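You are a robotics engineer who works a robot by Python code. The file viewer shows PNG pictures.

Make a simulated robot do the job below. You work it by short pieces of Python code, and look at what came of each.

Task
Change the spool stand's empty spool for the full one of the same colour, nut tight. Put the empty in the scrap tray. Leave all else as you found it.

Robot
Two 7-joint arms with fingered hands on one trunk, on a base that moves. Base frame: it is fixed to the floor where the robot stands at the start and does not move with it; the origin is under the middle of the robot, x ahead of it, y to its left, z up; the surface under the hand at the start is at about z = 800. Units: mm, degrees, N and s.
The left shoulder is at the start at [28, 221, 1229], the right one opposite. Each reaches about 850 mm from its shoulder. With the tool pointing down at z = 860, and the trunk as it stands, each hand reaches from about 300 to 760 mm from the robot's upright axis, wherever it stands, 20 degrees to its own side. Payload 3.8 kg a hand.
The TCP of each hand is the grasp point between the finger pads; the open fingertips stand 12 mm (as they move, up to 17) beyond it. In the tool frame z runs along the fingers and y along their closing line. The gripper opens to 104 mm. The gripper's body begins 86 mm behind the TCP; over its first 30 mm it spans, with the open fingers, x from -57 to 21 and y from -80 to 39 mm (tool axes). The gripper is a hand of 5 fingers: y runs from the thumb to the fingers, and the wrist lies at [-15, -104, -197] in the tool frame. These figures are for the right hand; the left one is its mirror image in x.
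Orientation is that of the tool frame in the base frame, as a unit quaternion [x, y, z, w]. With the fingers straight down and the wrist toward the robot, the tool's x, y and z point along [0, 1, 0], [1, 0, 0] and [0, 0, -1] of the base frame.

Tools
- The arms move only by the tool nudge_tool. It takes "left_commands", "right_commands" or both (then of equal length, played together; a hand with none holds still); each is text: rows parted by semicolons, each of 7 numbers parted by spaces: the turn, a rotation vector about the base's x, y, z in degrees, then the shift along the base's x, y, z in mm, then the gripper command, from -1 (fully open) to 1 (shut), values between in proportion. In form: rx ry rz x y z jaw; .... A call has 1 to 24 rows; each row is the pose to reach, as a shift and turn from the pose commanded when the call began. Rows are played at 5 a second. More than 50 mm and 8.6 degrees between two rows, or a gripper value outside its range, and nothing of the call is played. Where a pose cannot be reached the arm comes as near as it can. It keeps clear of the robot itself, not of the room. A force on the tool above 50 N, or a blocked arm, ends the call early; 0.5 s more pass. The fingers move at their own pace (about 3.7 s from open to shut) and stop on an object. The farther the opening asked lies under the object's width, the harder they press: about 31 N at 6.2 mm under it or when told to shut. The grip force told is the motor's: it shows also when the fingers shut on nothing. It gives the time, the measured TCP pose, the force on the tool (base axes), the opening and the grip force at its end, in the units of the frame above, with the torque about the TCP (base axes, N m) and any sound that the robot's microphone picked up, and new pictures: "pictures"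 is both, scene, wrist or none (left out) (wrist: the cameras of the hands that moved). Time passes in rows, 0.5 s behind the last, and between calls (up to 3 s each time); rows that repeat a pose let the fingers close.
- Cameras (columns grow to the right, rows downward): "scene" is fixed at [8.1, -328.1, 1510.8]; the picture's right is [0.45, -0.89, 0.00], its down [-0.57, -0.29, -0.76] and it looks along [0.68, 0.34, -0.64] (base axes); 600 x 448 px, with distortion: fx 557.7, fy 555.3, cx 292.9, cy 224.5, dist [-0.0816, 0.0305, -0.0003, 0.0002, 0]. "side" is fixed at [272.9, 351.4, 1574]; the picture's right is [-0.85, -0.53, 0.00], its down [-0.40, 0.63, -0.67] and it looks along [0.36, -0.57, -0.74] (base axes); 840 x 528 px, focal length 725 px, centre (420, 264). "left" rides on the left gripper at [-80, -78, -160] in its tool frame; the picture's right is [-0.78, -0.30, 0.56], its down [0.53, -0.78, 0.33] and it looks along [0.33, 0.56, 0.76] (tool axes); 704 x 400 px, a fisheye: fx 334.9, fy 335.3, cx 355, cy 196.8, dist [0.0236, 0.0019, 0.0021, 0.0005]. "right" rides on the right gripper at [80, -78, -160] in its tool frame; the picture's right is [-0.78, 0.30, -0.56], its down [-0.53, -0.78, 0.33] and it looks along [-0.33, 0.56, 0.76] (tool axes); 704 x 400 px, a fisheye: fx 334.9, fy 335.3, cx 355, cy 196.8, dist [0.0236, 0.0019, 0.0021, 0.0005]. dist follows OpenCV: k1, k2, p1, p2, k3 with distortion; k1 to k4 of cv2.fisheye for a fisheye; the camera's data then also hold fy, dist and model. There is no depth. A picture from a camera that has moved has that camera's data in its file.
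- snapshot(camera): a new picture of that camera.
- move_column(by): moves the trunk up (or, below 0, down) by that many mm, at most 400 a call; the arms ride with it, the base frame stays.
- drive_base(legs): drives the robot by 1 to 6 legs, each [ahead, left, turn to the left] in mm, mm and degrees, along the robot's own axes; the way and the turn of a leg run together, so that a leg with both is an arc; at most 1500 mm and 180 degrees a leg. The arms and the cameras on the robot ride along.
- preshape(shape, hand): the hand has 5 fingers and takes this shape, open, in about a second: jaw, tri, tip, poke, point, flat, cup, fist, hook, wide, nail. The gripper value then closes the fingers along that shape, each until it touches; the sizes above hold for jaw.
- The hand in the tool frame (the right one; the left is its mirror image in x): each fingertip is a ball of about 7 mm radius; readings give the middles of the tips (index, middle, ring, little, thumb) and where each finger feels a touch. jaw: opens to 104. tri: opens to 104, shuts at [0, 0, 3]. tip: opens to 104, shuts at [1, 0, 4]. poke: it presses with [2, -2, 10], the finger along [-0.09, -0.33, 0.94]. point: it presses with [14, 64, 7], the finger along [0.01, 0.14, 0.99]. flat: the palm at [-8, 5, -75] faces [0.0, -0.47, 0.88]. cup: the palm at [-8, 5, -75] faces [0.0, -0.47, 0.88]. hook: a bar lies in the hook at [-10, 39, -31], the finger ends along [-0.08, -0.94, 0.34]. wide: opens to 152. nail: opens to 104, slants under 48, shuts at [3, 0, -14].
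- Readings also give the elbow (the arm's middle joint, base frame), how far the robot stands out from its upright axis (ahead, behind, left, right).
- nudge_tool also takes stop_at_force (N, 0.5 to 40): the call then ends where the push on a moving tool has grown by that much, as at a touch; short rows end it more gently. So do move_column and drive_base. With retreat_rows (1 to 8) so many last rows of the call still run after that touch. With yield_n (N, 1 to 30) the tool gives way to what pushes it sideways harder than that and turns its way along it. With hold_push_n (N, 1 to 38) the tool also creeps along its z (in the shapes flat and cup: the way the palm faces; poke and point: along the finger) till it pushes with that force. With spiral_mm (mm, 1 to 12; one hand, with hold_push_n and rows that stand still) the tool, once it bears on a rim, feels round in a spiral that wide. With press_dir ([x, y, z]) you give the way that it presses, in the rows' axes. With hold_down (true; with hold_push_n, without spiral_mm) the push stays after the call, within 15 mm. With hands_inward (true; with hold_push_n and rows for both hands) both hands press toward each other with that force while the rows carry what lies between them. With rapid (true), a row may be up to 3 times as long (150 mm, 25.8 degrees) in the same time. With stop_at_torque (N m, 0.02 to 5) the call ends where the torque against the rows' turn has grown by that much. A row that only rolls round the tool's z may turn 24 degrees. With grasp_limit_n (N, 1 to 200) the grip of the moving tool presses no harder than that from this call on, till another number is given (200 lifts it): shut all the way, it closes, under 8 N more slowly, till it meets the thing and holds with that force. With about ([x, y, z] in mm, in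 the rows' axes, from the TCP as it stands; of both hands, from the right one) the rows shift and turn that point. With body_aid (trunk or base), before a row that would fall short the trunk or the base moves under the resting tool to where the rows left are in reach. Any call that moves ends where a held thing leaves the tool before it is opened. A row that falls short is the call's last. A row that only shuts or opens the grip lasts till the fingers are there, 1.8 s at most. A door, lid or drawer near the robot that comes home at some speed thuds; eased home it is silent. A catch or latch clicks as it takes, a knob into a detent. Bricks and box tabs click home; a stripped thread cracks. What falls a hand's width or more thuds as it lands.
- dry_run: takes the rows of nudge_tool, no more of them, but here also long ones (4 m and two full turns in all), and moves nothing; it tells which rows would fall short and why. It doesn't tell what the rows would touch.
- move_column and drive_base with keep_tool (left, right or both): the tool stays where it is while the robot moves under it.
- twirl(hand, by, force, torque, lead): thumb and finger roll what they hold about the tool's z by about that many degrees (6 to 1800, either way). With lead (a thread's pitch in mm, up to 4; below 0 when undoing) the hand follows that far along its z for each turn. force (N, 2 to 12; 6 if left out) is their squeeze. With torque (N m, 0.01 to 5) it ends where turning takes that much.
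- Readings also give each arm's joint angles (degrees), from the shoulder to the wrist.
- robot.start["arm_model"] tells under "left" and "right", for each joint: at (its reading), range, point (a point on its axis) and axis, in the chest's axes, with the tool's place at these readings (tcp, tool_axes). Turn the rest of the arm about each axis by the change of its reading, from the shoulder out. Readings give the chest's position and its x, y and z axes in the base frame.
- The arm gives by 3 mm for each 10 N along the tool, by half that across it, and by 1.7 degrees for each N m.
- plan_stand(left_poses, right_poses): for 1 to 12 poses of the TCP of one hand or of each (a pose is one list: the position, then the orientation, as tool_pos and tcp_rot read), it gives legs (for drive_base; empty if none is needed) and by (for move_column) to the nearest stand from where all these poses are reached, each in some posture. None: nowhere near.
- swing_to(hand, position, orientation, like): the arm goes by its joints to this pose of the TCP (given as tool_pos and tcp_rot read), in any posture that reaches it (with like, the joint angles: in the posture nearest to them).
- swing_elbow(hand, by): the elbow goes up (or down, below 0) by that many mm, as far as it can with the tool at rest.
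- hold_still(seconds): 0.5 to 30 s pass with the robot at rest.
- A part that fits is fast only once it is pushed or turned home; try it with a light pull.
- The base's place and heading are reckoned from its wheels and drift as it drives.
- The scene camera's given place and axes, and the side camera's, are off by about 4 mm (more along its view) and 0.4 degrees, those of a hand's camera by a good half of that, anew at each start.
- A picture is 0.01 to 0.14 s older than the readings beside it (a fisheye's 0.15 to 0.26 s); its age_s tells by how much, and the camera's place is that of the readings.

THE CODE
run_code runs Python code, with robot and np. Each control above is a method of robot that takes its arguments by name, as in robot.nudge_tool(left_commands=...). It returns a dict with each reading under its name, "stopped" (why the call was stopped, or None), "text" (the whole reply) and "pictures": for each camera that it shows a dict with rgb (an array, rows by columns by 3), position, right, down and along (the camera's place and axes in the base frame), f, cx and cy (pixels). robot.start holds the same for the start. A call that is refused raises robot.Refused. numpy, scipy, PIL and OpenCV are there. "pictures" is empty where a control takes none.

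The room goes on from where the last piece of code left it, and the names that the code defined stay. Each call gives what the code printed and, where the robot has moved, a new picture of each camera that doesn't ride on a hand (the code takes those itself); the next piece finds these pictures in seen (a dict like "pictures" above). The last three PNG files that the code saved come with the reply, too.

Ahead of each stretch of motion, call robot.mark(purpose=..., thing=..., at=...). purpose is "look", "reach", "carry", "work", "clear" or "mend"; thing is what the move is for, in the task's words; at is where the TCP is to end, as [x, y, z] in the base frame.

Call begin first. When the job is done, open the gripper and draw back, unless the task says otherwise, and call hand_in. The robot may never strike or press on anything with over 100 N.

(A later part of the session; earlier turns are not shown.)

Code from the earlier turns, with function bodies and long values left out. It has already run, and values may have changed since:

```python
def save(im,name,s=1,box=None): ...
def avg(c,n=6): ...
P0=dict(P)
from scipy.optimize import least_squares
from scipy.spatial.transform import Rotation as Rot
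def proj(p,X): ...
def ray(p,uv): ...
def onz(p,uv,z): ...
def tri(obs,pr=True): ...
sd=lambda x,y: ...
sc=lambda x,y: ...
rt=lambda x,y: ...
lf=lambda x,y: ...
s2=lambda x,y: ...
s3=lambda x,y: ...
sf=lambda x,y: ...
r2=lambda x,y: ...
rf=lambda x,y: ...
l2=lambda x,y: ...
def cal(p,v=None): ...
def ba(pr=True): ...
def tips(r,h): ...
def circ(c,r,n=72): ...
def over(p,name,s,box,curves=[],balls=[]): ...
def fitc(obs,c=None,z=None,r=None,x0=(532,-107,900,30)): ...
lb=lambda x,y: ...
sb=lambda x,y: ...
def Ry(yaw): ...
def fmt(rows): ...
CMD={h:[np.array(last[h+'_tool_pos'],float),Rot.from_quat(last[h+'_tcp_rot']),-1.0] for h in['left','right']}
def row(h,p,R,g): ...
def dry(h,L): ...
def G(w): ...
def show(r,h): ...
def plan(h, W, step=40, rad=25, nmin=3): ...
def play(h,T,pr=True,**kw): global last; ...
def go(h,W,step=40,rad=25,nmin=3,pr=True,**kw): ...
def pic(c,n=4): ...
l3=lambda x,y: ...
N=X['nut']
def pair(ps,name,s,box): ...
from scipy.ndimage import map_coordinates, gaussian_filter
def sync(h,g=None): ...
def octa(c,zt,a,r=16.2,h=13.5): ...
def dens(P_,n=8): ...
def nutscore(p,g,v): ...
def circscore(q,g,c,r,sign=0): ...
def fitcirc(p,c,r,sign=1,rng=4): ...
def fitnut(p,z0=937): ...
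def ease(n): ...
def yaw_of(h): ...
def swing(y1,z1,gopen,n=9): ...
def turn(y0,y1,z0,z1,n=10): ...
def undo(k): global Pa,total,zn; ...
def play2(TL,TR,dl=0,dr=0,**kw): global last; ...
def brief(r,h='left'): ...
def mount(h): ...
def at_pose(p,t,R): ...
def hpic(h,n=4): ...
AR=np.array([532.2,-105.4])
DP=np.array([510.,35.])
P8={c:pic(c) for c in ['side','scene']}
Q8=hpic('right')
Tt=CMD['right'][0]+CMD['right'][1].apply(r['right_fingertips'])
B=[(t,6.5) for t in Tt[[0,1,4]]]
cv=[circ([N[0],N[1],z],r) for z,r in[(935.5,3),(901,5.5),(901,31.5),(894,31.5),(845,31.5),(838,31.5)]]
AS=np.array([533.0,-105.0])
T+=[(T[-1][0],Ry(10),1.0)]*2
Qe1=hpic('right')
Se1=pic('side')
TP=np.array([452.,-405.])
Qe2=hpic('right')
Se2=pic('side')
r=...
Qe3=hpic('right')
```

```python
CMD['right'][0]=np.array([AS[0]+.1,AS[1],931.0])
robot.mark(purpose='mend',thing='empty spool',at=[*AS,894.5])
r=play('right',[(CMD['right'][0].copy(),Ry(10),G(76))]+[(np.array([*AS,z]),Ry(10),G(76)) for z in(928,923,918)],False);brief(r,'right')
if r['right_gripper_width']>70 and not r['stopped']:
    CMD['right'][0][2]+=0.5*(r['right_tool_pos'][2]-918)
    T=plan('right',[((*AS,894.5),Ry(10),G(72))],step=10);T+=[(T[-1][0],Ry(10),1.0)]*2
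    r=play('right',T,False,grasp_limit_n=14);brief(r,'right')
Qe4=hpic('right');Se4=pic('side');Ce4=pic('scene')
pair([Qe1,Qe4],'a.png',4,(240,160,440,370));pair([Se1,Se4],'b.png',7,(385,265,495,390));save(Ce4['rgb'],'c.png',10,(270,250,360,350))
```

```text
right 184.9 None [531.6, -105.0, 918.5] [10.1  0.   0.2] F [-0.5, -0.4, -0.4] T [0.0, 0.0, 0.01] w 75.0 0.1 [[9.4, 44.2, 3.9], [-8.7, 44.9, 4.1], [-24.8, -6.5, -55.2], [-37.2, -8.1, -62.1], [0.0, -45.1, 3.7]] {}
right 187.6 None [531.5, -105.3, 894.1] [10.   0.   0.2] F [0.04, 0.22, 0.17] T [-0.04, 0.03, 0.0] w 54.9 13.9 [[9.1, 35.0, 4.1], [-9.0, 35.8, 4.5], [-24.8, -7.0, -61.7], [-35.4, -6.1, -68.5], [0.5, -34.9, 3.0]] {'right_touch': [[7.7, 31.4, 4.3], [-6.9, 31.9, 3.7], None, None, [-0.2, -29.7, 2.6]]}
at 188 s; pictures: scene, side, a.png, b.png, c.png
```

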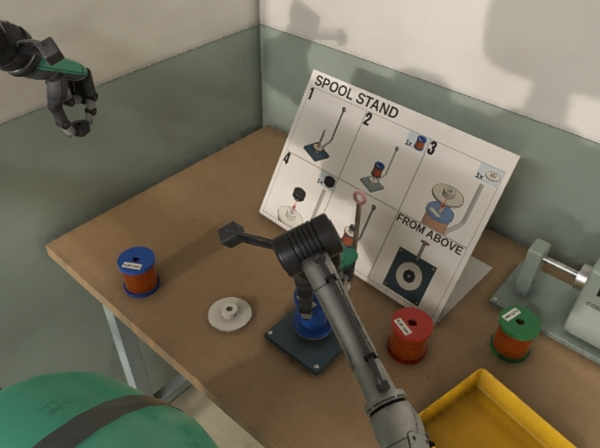

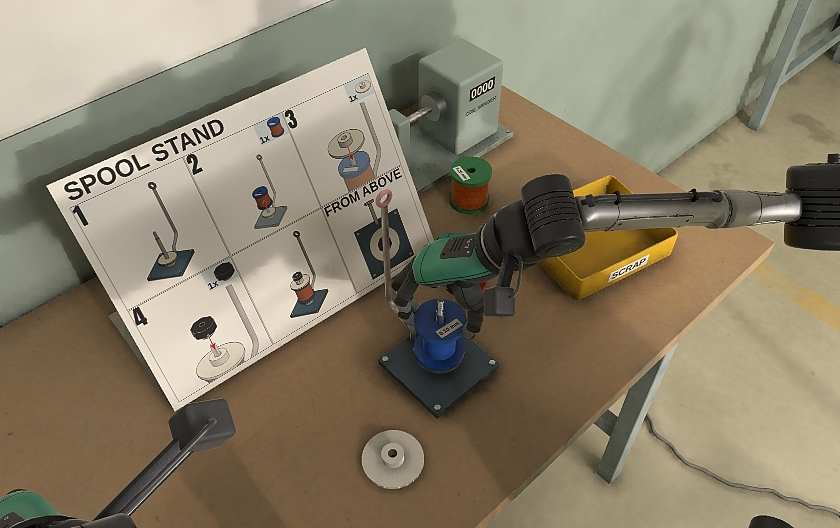

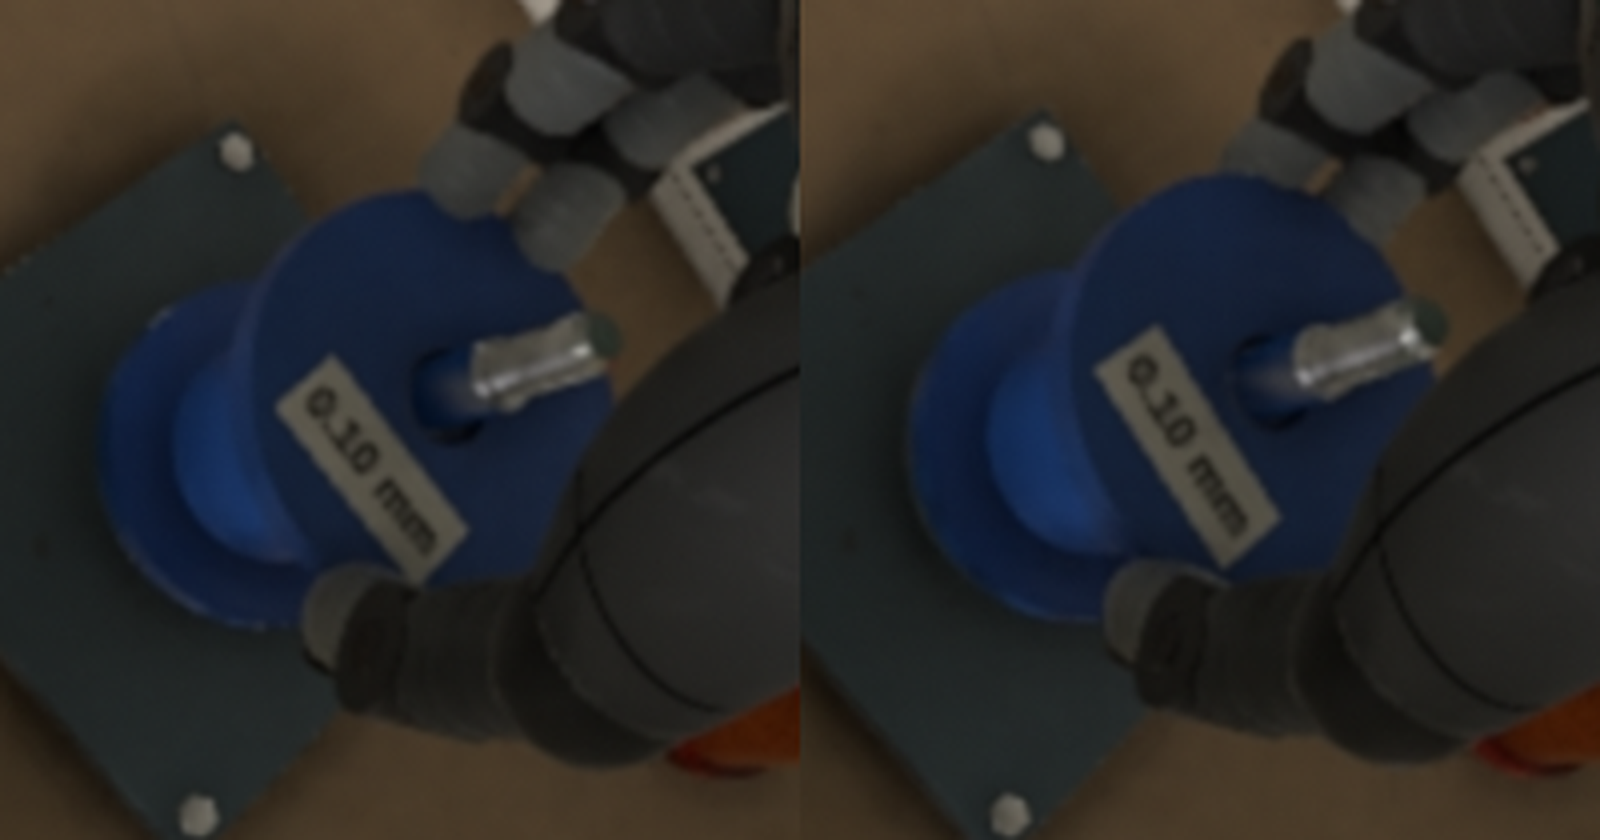

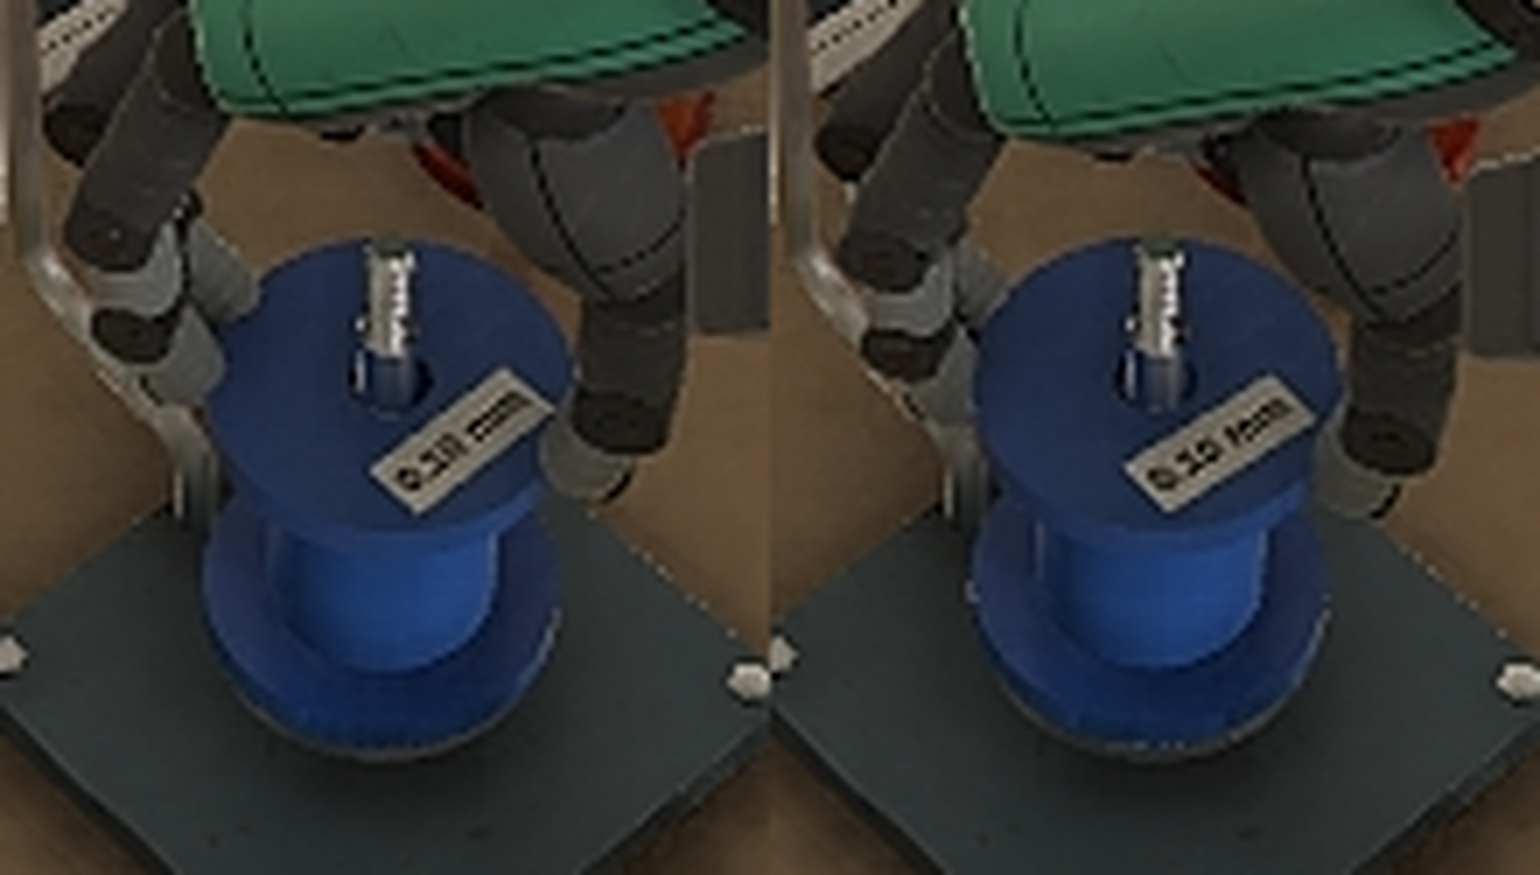

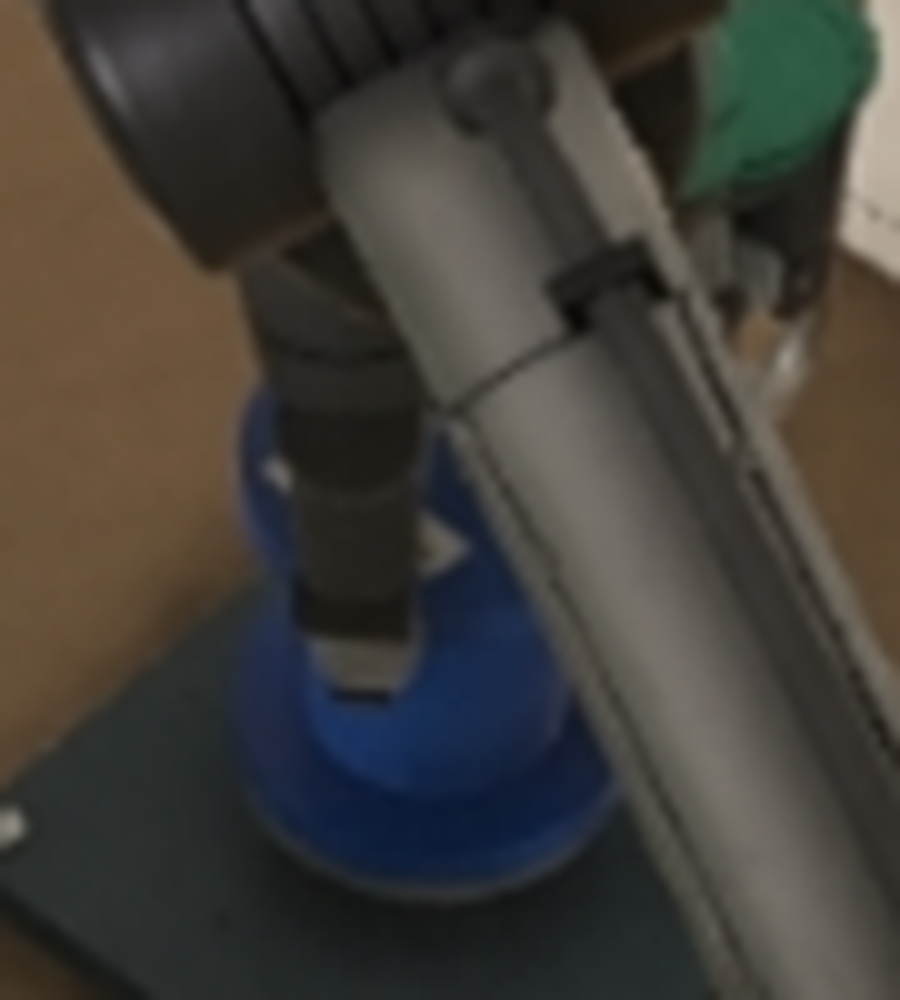

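```python
robot.mark(purpose='carry',thing='empty spool',at=[*TP,864])
r=go('right',[((AS[0]+.3,AS[1],1003),Ry(10),1.0)],step=10,pr=False,stop_at_force=7);brief(r,'right')
Qe2=hpic('right');Se2=pic('side');Ce2=pic('scene')
pair([Qe4,Qe2],'a.png',4,(220,160,440,370))
save(Se2['rgb'],'b.png',6,(360,200,520,420))
```

```text
right 192.7 None [531.9, -104.8, 1003.1] [10.1  0.   0.2] F [-0.1, 0.3, -0.6] T [-0.04, 0.04, 0.02] w 54.7 14.0 [[9.1, 35.0, 4.1], [-9.0, 35.8, 4.5], [-24.9, -5.3, -64.9], [-36.8, -6.5, -71.7], [0.3, -35.1, 3.1]] {'right_touch': [[8.0, 29.9, 4.0], [-7.0, 30.4, 2.9], None, None, [-1.6, -30.0, 3.2]]}
at 193 s; pictures: scene, side, a.png, b.png
```

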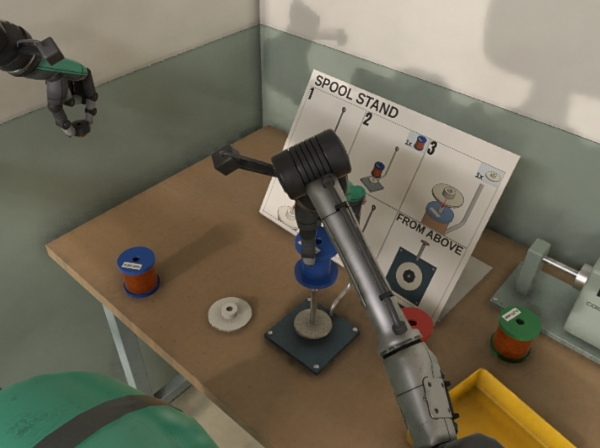

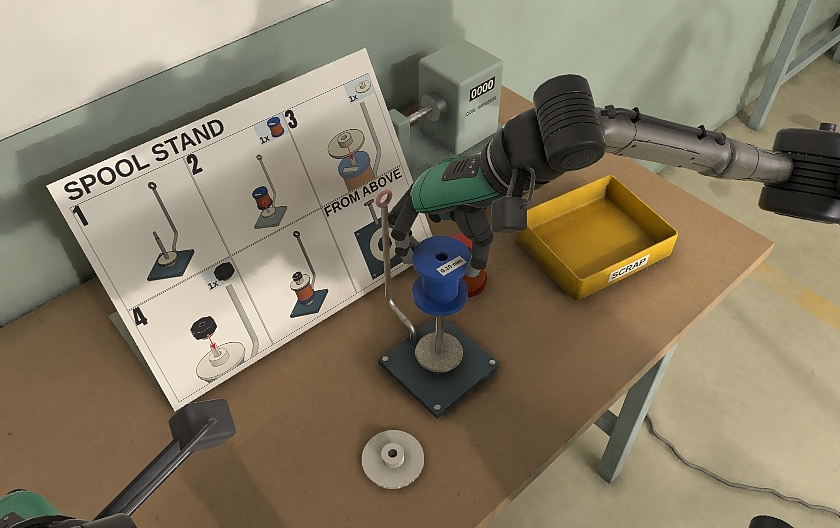

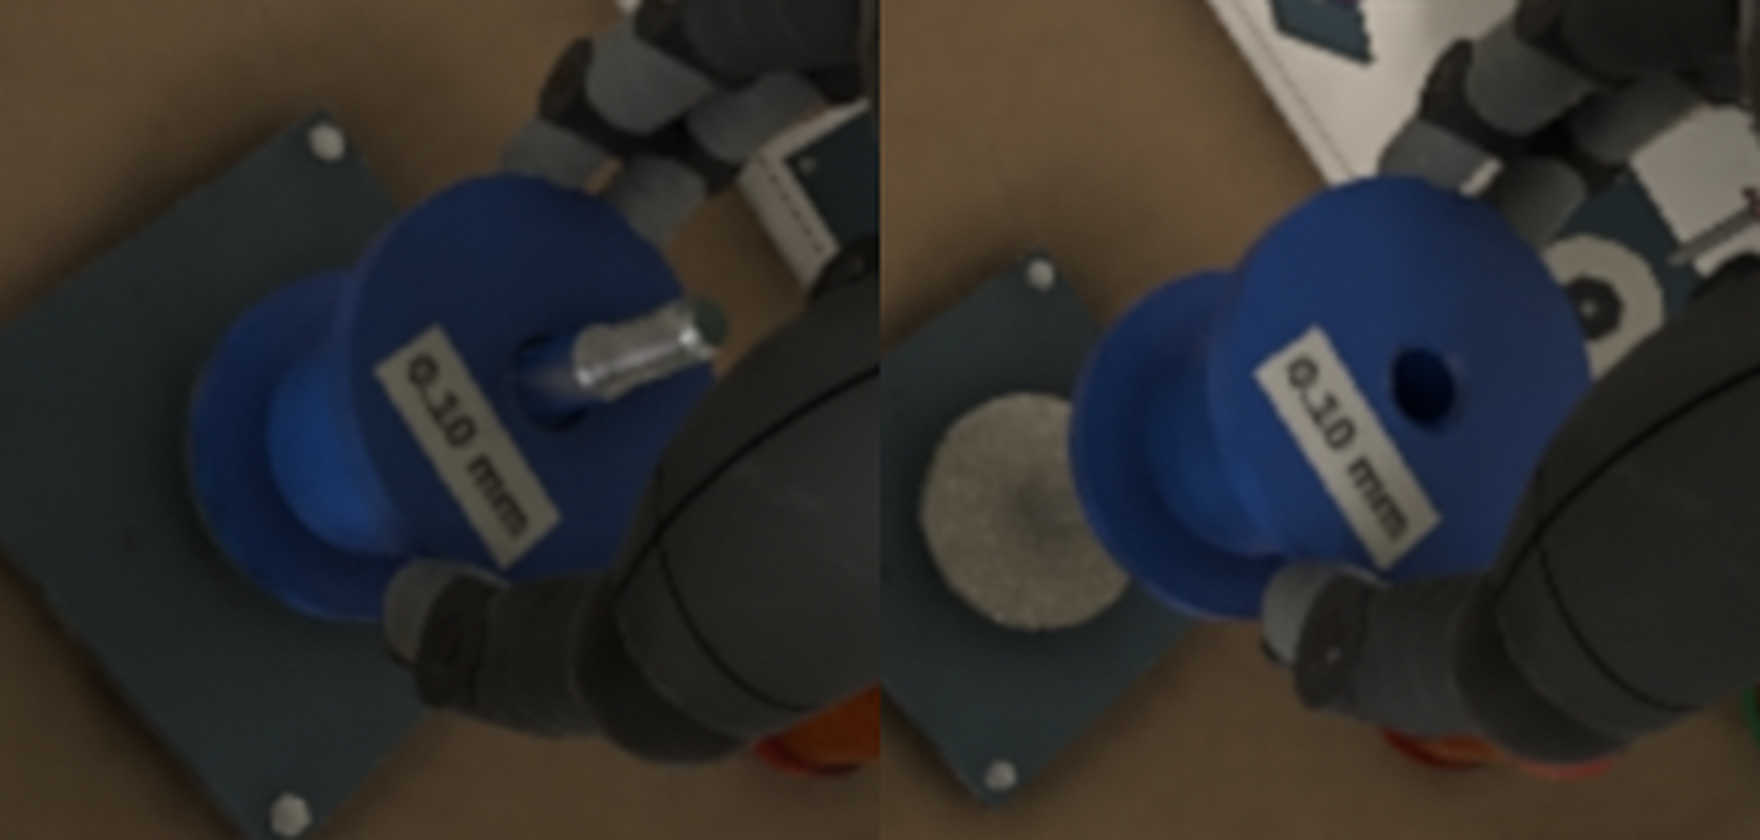

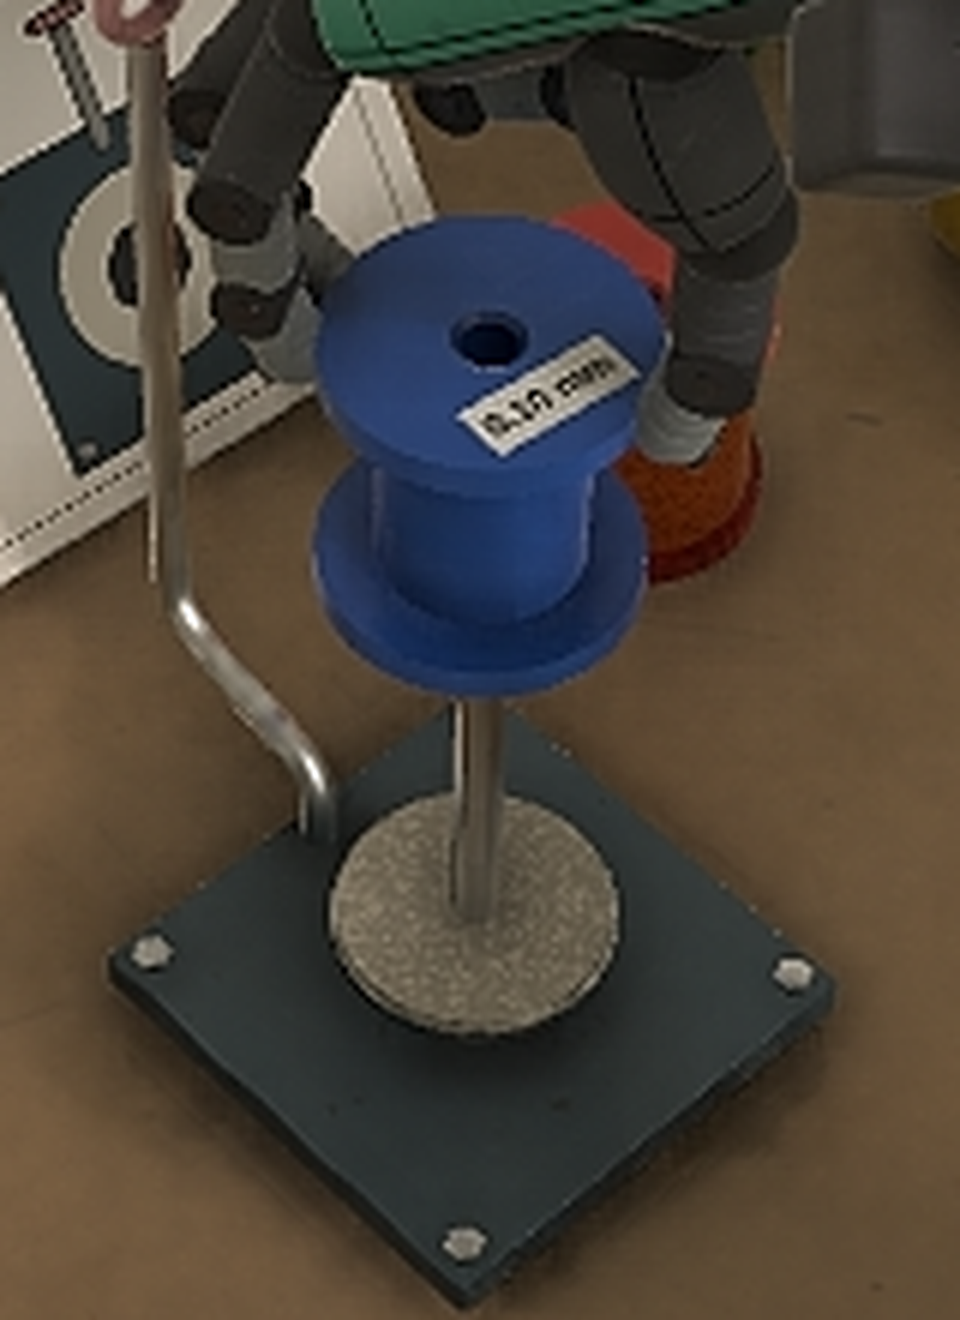

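```python
r=go('right',[((*AS,1024),Ry(10),1.0),((*TP,1000),Ry(-12),1.0),((*TP,875),Ry(-12),1.0)],step=36,rad=50,pr=False);brief(r,'right')
if not r['stopped']:
    r=go('right',[((*TP,856),Ry(-12),1.0)],step=2.5,pr=False,stop_at_force=2.5);brief(r,'right')
Qe3=hpic('right');P9={c:pic(c) for c in ['side','scene']};L9=hpic('left')
save(Qe3['rgb'],'a.png',2)
save(L9['rgb'],'b.png',2)
```

```text
right 196.2 None [451.1, -404.9, 874.6] [-11.9   0.1   0.2] F [0.8, 0.2, -0.9] T [0.01, 0.01, 0.02] w 54.5 13.6 [[9.1, 35.0, 4.1], [-9.0, 35.8, 4.5], [-24.9, -5.3, -64.9], [-36.8, -6.5, -71.7], [0.3, -35.1, 3.1]] {'right_touch': [[7.8, 29.8, 3.9], [-6.8, 30.5, 4.3], None, None, [-1.7, -29.3, 2.8]]}
right 198.2 stopped in row 7 (right hand): the force on the tool changed by as much as was asked; the commanded pose now lies on the row's line, as far along as the tool got [451.8, -404.8, 865.9] [-11.9   0.2   0. ] F [1.0, -0.2, 1.5] T [0.02, 0.03, -0.02] w 54.5 13.6 [[9.1, 35.0, 4.1], [-9.0, 35.8, 4.5], [-24.9, -5.3, -64.9], [-36.8, -6.5, -71.7], [-0.4, -35.4, 3.1]] {'right_touch': [[8.2, 29.9, 3.8], [-7.1, 31.5, 5.0], None, None, [-1.0, -30.2, 3.4]], 'stopped in row 7 (right hand)': "the force on the tool changed by as much as was asked; the commanded pose now lies on the row's line, as far along as the tool got"}
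at 198 s; pictures: scene, side, a.png, b.png
```

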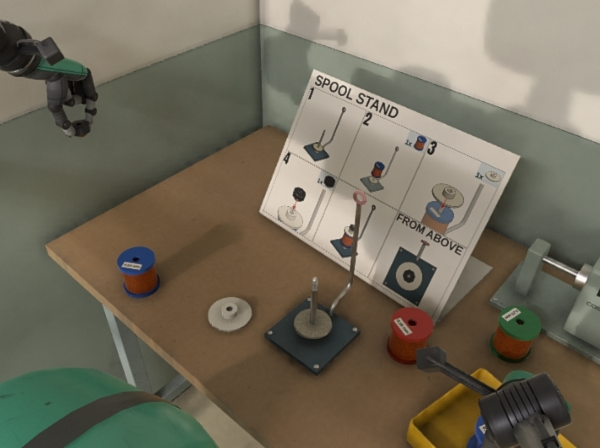

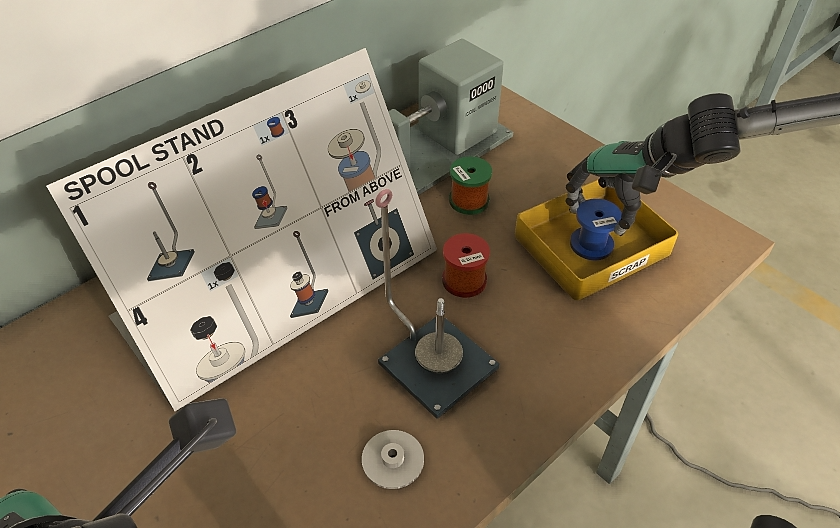

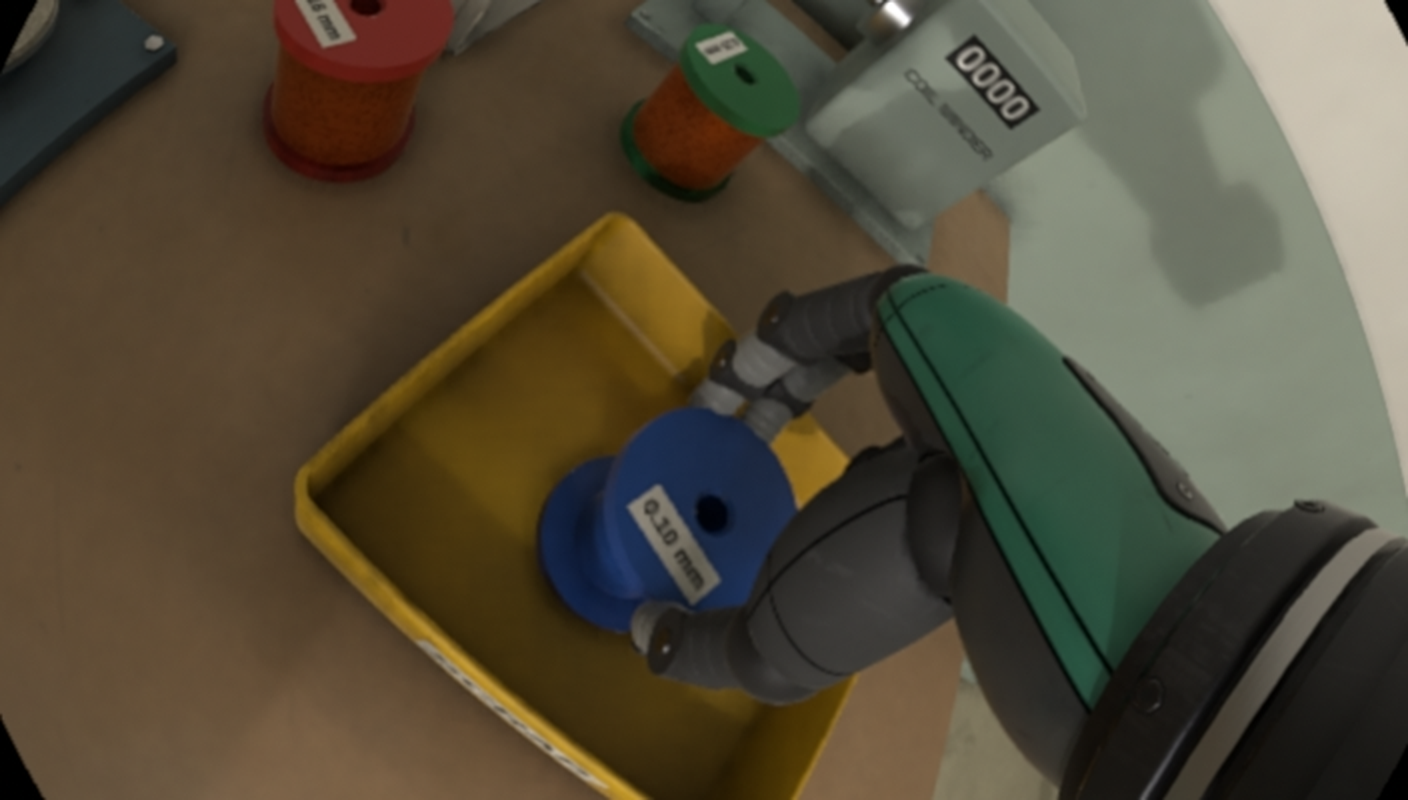

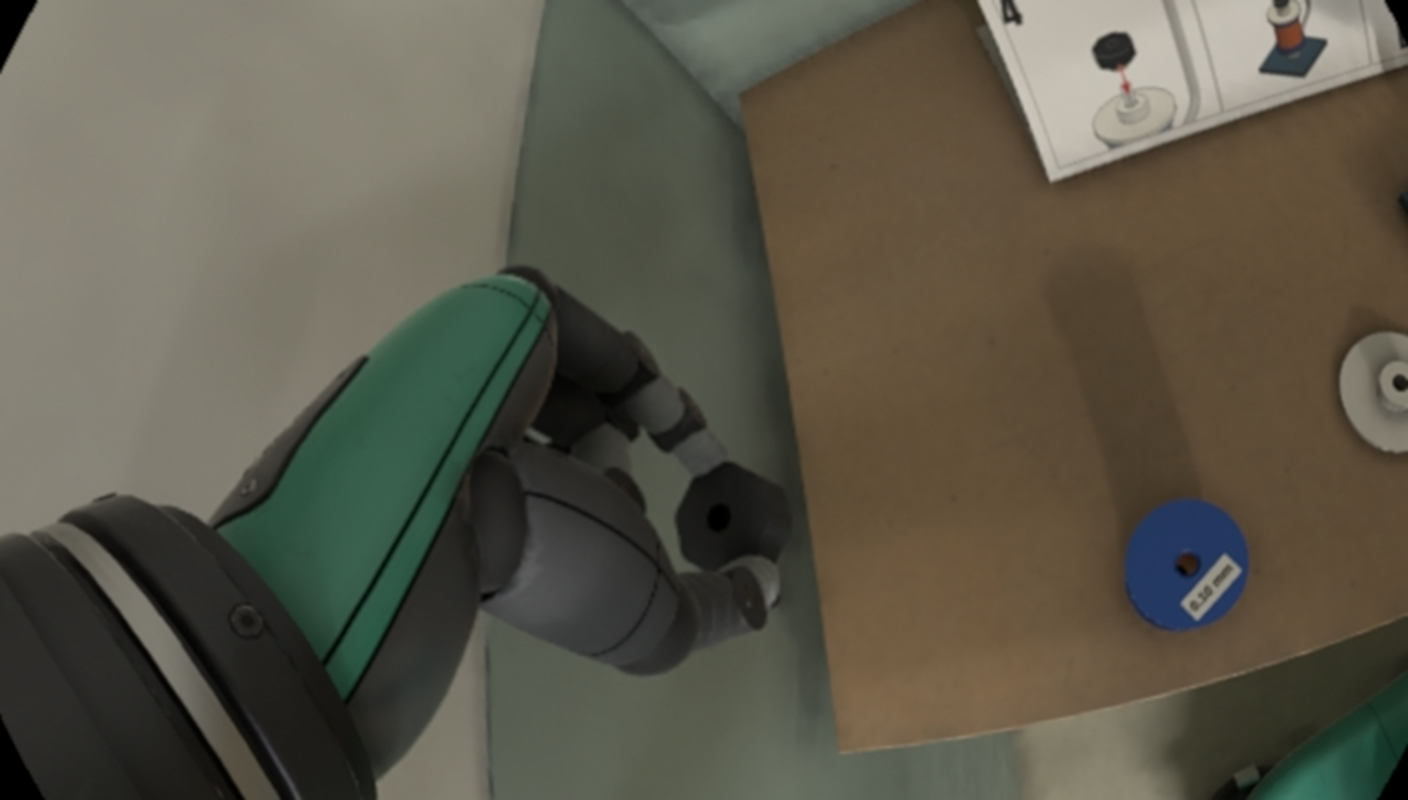

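```python
CMD['right'][0]=np.array([*TP,866.0])
print(fitcirc(L9,[496,206,865],31.5,0))
FP=np.array([497.2,206.])
W=[((*TP,985),Ry(-12),G(80)),((*FP,1000),Ry(30),G(80)),((*FP,890.5),Ry(30),G(80))]
d=robot.dry_run(right_commands=fmt([row('right',*w) for w in W+[((*FP,860),Ry(30),0),((*FP,930),Ry(30),0),((520,0,1020),Ry(15),0),((*AS,1020),Ry(10),0)]]));print(d['text'])
if 'every row' in d['text']:
    robot.mark(purpose='clear',thing='empty spool',at=[*TP,985])
    r=play('right',[(CMD['right'][0].copy(),Ry(-12),G(76))],False);brief(r,'right')
    robot.mark(purpose='reach',thing='full blue spool',at=[*FP,860])
    r=go('right',W,step=44,rad=55,pr=False);brief(r,'right')
    Qf0=hpic('right');Cf0=pic('scene')
    print(fitcirc(Qf0,[*FP,901-34.5],31.5,0,6))
    pair([Q8,Qf0],'a.png',4,(220,160,440,370))
```

```text
(array([495.85841112, 210.09889863, 865.        ]), np.float64(31.595789520845567), np.float64(22.326036231161922))
every row is in reach
right fingertips at the last pose, as now bent (base frame): [[565.0, -90.0, 1015.0], [569.0, -108.0, 1015.0], [532.0, -131.0, 1084.0], [533.0, -143.0, 1090.0], [498.0, -111.0, 1016.0]]
right 199.7 None [450.3, -405.8, 864.7] [-11.9   0.1   0.2] F [-0.13, -0.03, 0.64] T [-0.03, 0.01, -0.03] w 77.0 0.0 [[9.5, 45.2, 4.2], [-8.6, 45.3, 3.6], [-24.7, -6.6, -57.6], [-35.6, -8.1, -63.5], [-0.1, -45.7, 3.5]] {}
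right 204.5 None [495.4, 205.6, 889.0] [30.3  0.1 -0.2] F [-0.1, -0.4, 0.1] T [-0.03, -0.02, 0.01] w 81.0 0.1 [[8.8, 47.0, 3.8], [-8.9, 47.0, 4.0], [-25.2, -6.7, -55.7], [-36.4, -8.2, -62.2], [-0.4, -48.1, 3.2]] {}
(array([496.00401785, 211.30839618, 866.5       ]), np.float64(31.741158086839782), np.float64(26.897922483197355))
at 205 s; pictures: scene, side, a.png
```

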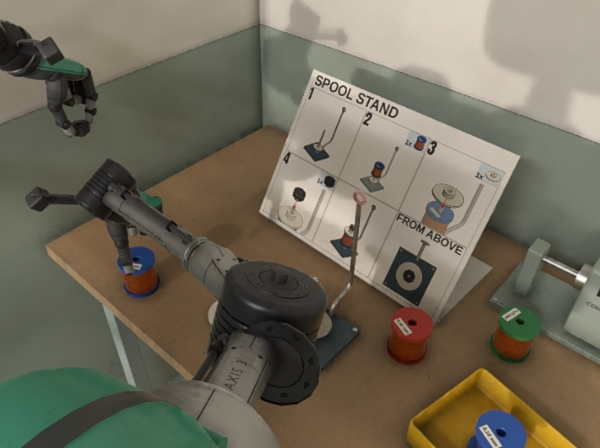

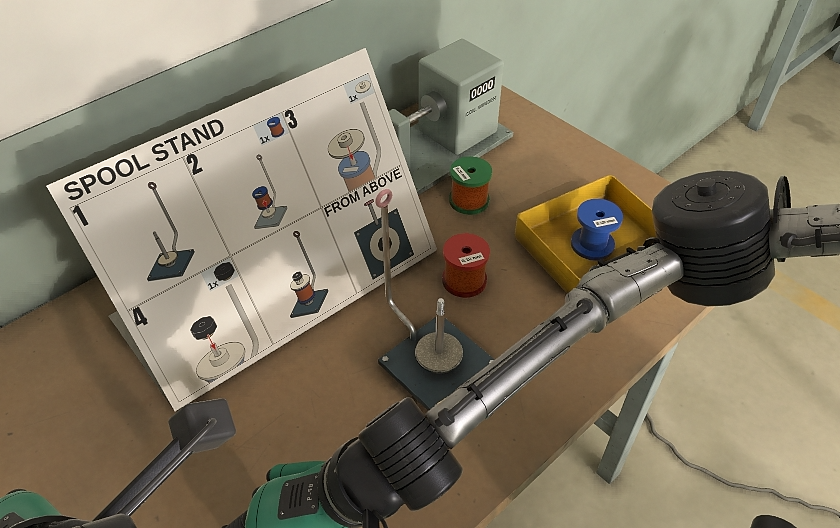

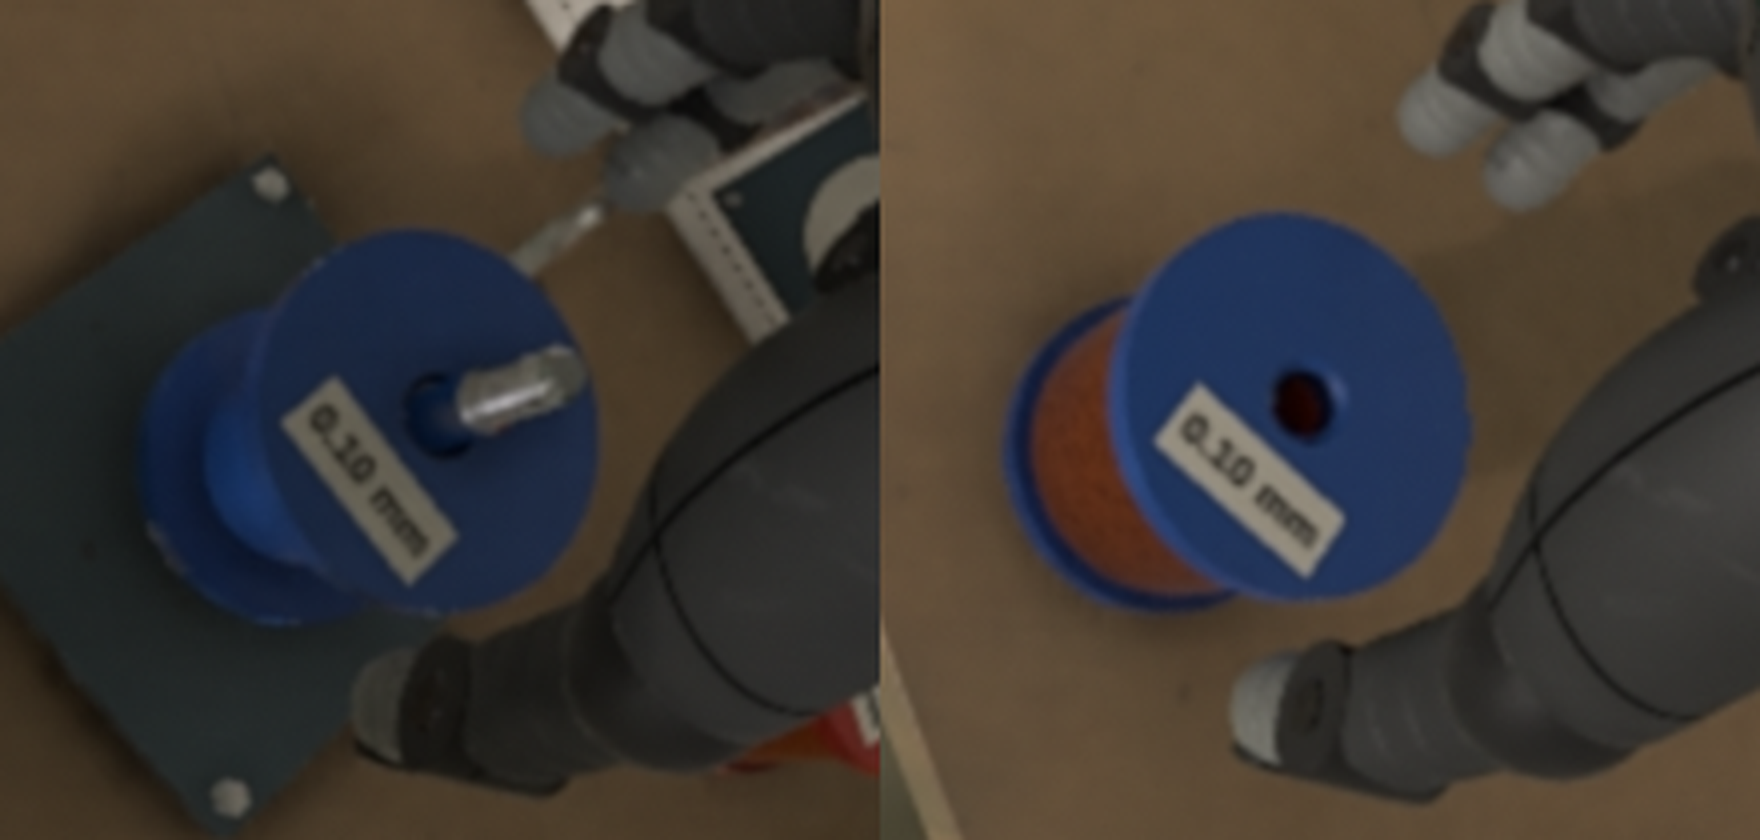

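```python
def toolcam(p): return cal(at_pose(p,[0,0,0],Rot.identity()))
def spool_pts(v,dz,r,t):
    R=Rot.from_rotvec(np.radians([v[3],v[4],0]))
    return v[:3]+R.apply(np.stack([r*np.cos(t),r*np.sin(t),0*t+dz],1))
def fitspool(p,v0,tilt=False,name=None,R_=31.5,H=63):
    q=toolcam(p);im=p['rgb'].astype(float);g=(im[...,2]-im[...,0])
    v=np.array(list(v0)+[0,0],float)[:5]
    a0=np.arctan2(-78,80)  # toward camera
    arcs=[(0,a0+np.radians(np.arange(100,261,4))),(H,a0+np.radians(np.arange(-72,73,4)))]
    for it,w in enumerate([6,4,3]):
        E=[]
        for dz,t in arcs:
            u=proj(q,spool_pts(v,dz,R_,t));tg=proj(q,spool_pts(v,dz,R_,t+.01))-u;tg/=np.linalg.norm(tg,axis=1)[:,None]
            n=np.stack([tg[:,1],-tg[:,0]],1);c=proj(q,spool_pts(v,dz,0,t));n*=np.sign(((u-c)*n).sum(1))[:,None]
            s=np.arange(-w,w+.01,.25)
            for ui,ni,ti in zip(u,n,t):
                pr=map_coordinates(g,(ui-.5+s[:,None]*ni).T[::-1],order=1)
                hi=pr[:len(s)*2//3].max();lo=pr[-1]
                if hi<12 or lo>2 or hi-lo<22: continue
                k0=np.argmax(pr[:len(s)*2//3]);th=(hi+lo)/2;k=k0+np.argmax(pr[k0:]<th)
                E.append((dz,ti,ui+ni*(s[k-1]+.25*(pr[k-1]-th)/(pr[k-1]-pr[k])),ni))
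        dzs=np.array([e[0] for e in E]);ts=np.array([e[1] for e in E]);U=np.array([e[2] for e in E]);Nn=np.array([e[3] for e in E])
        f=lambda x:np.r_[((proj(q,spool_pts(x,dzs,R_,ts))-U)*Nn).sum(1),x[3:]*(0.01 if tilt else 100)]
        s_=least_squares(f,v,loss='cauchy',f_scale=.3 if it else 1.);v=s_.x
    top=v[:3];bot=spool_pts(v,H,0,np.zeros(1))[0]
    print('top',top.round(1),'tilt',v[3:].round(1),'bottom',bot.round(1),'n',(dzs==0).sum(),(dzs>0).sum(),'res',np.median(np.abs(s_.fun)).round(2))
    if name:
        t=np.linspace(0,6.28,70);over(at_pose(p,[0,0,0],Rot.identity()),name,6,(230,170,430,350),[spool_pts(v,dz,r_,t) for dz,r_ in[(0,R_),(7,R_),(H,R_),(0,5.5)]])
    return v,bot
for nm,p,v0 in[('Q8',Q8,[1.5,1.5,26]),('Qf0',Qf0,[5,1.5,24]),('Qe1',Qe1,[0,0,1]),('Qe4',Qe4,[0,1,-4]),('Qe2',Qe2,[0,1,-4]),('Qe3',Qe3,[0,1,-4])]:
    print(nm);fitspool(p,v0,name={'Q8':'a.png','Qf0':'b.png','Qe2':'c.png'}.get(nm));fitspool(p,v0,True)
```

```text
Q8
top [-0.2  3.  28. ] tilt [-0. -0.] bottom [-0.2  3.  91. ] n 38 4 res 0.06
top [ 0.3  2.5 27.5] tilt [-0.4 -0.5] bottom [-0.3  2.9 90.5] n 38 3 res 0.06
Qf0
top [ 3.7  3.3 25.9] tilt [-0.  0.] bottom [ 3.7  3.3 88.9] n 41 37 res 0.09
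top [ 3.3  3.6 26.3] tilt [0.2 0.4] bottom [ 3.7  3.4 89.3] n 41 37 res 0.08
Qe1
top [-0.9  1.6  2.7] tilt [-0. -0.] bottom [-0.9  1.6 65.7] n 13 0 res 0.17
Traceback (most recent call last):
  File "code29", line 32, in <module>
    print(nm);fitspool(p,v0,name={'Q8':'a.png','Qf0':'b.png','Qe2':'c.png'}.get(nm));fitspool(p,v0,True)
                                                                                     ~~~~~~~~^^^^^^^^^^^
  File "code29", line 25, in fitspool
    s_=least_squares(f,v,loss='cauchy',f_scale=.3 if it else 1.);v=s_.x
  File "code29", line 24, in <lambda>
    f=lambda x:np.r_[((proj(q,spool_pts(x,dzs,R_,ts))-U)*Nn).sum(1),x[3:]*(0.01 if tilt else 100)]
                       ~~~~~~~~~~~~~~~~~~~~~~~~~~~~~~^~
ValueError: operands could not be broadcast together with shapes (0,2) (0,)
at 205 s; pictures: a.png, b.png
```

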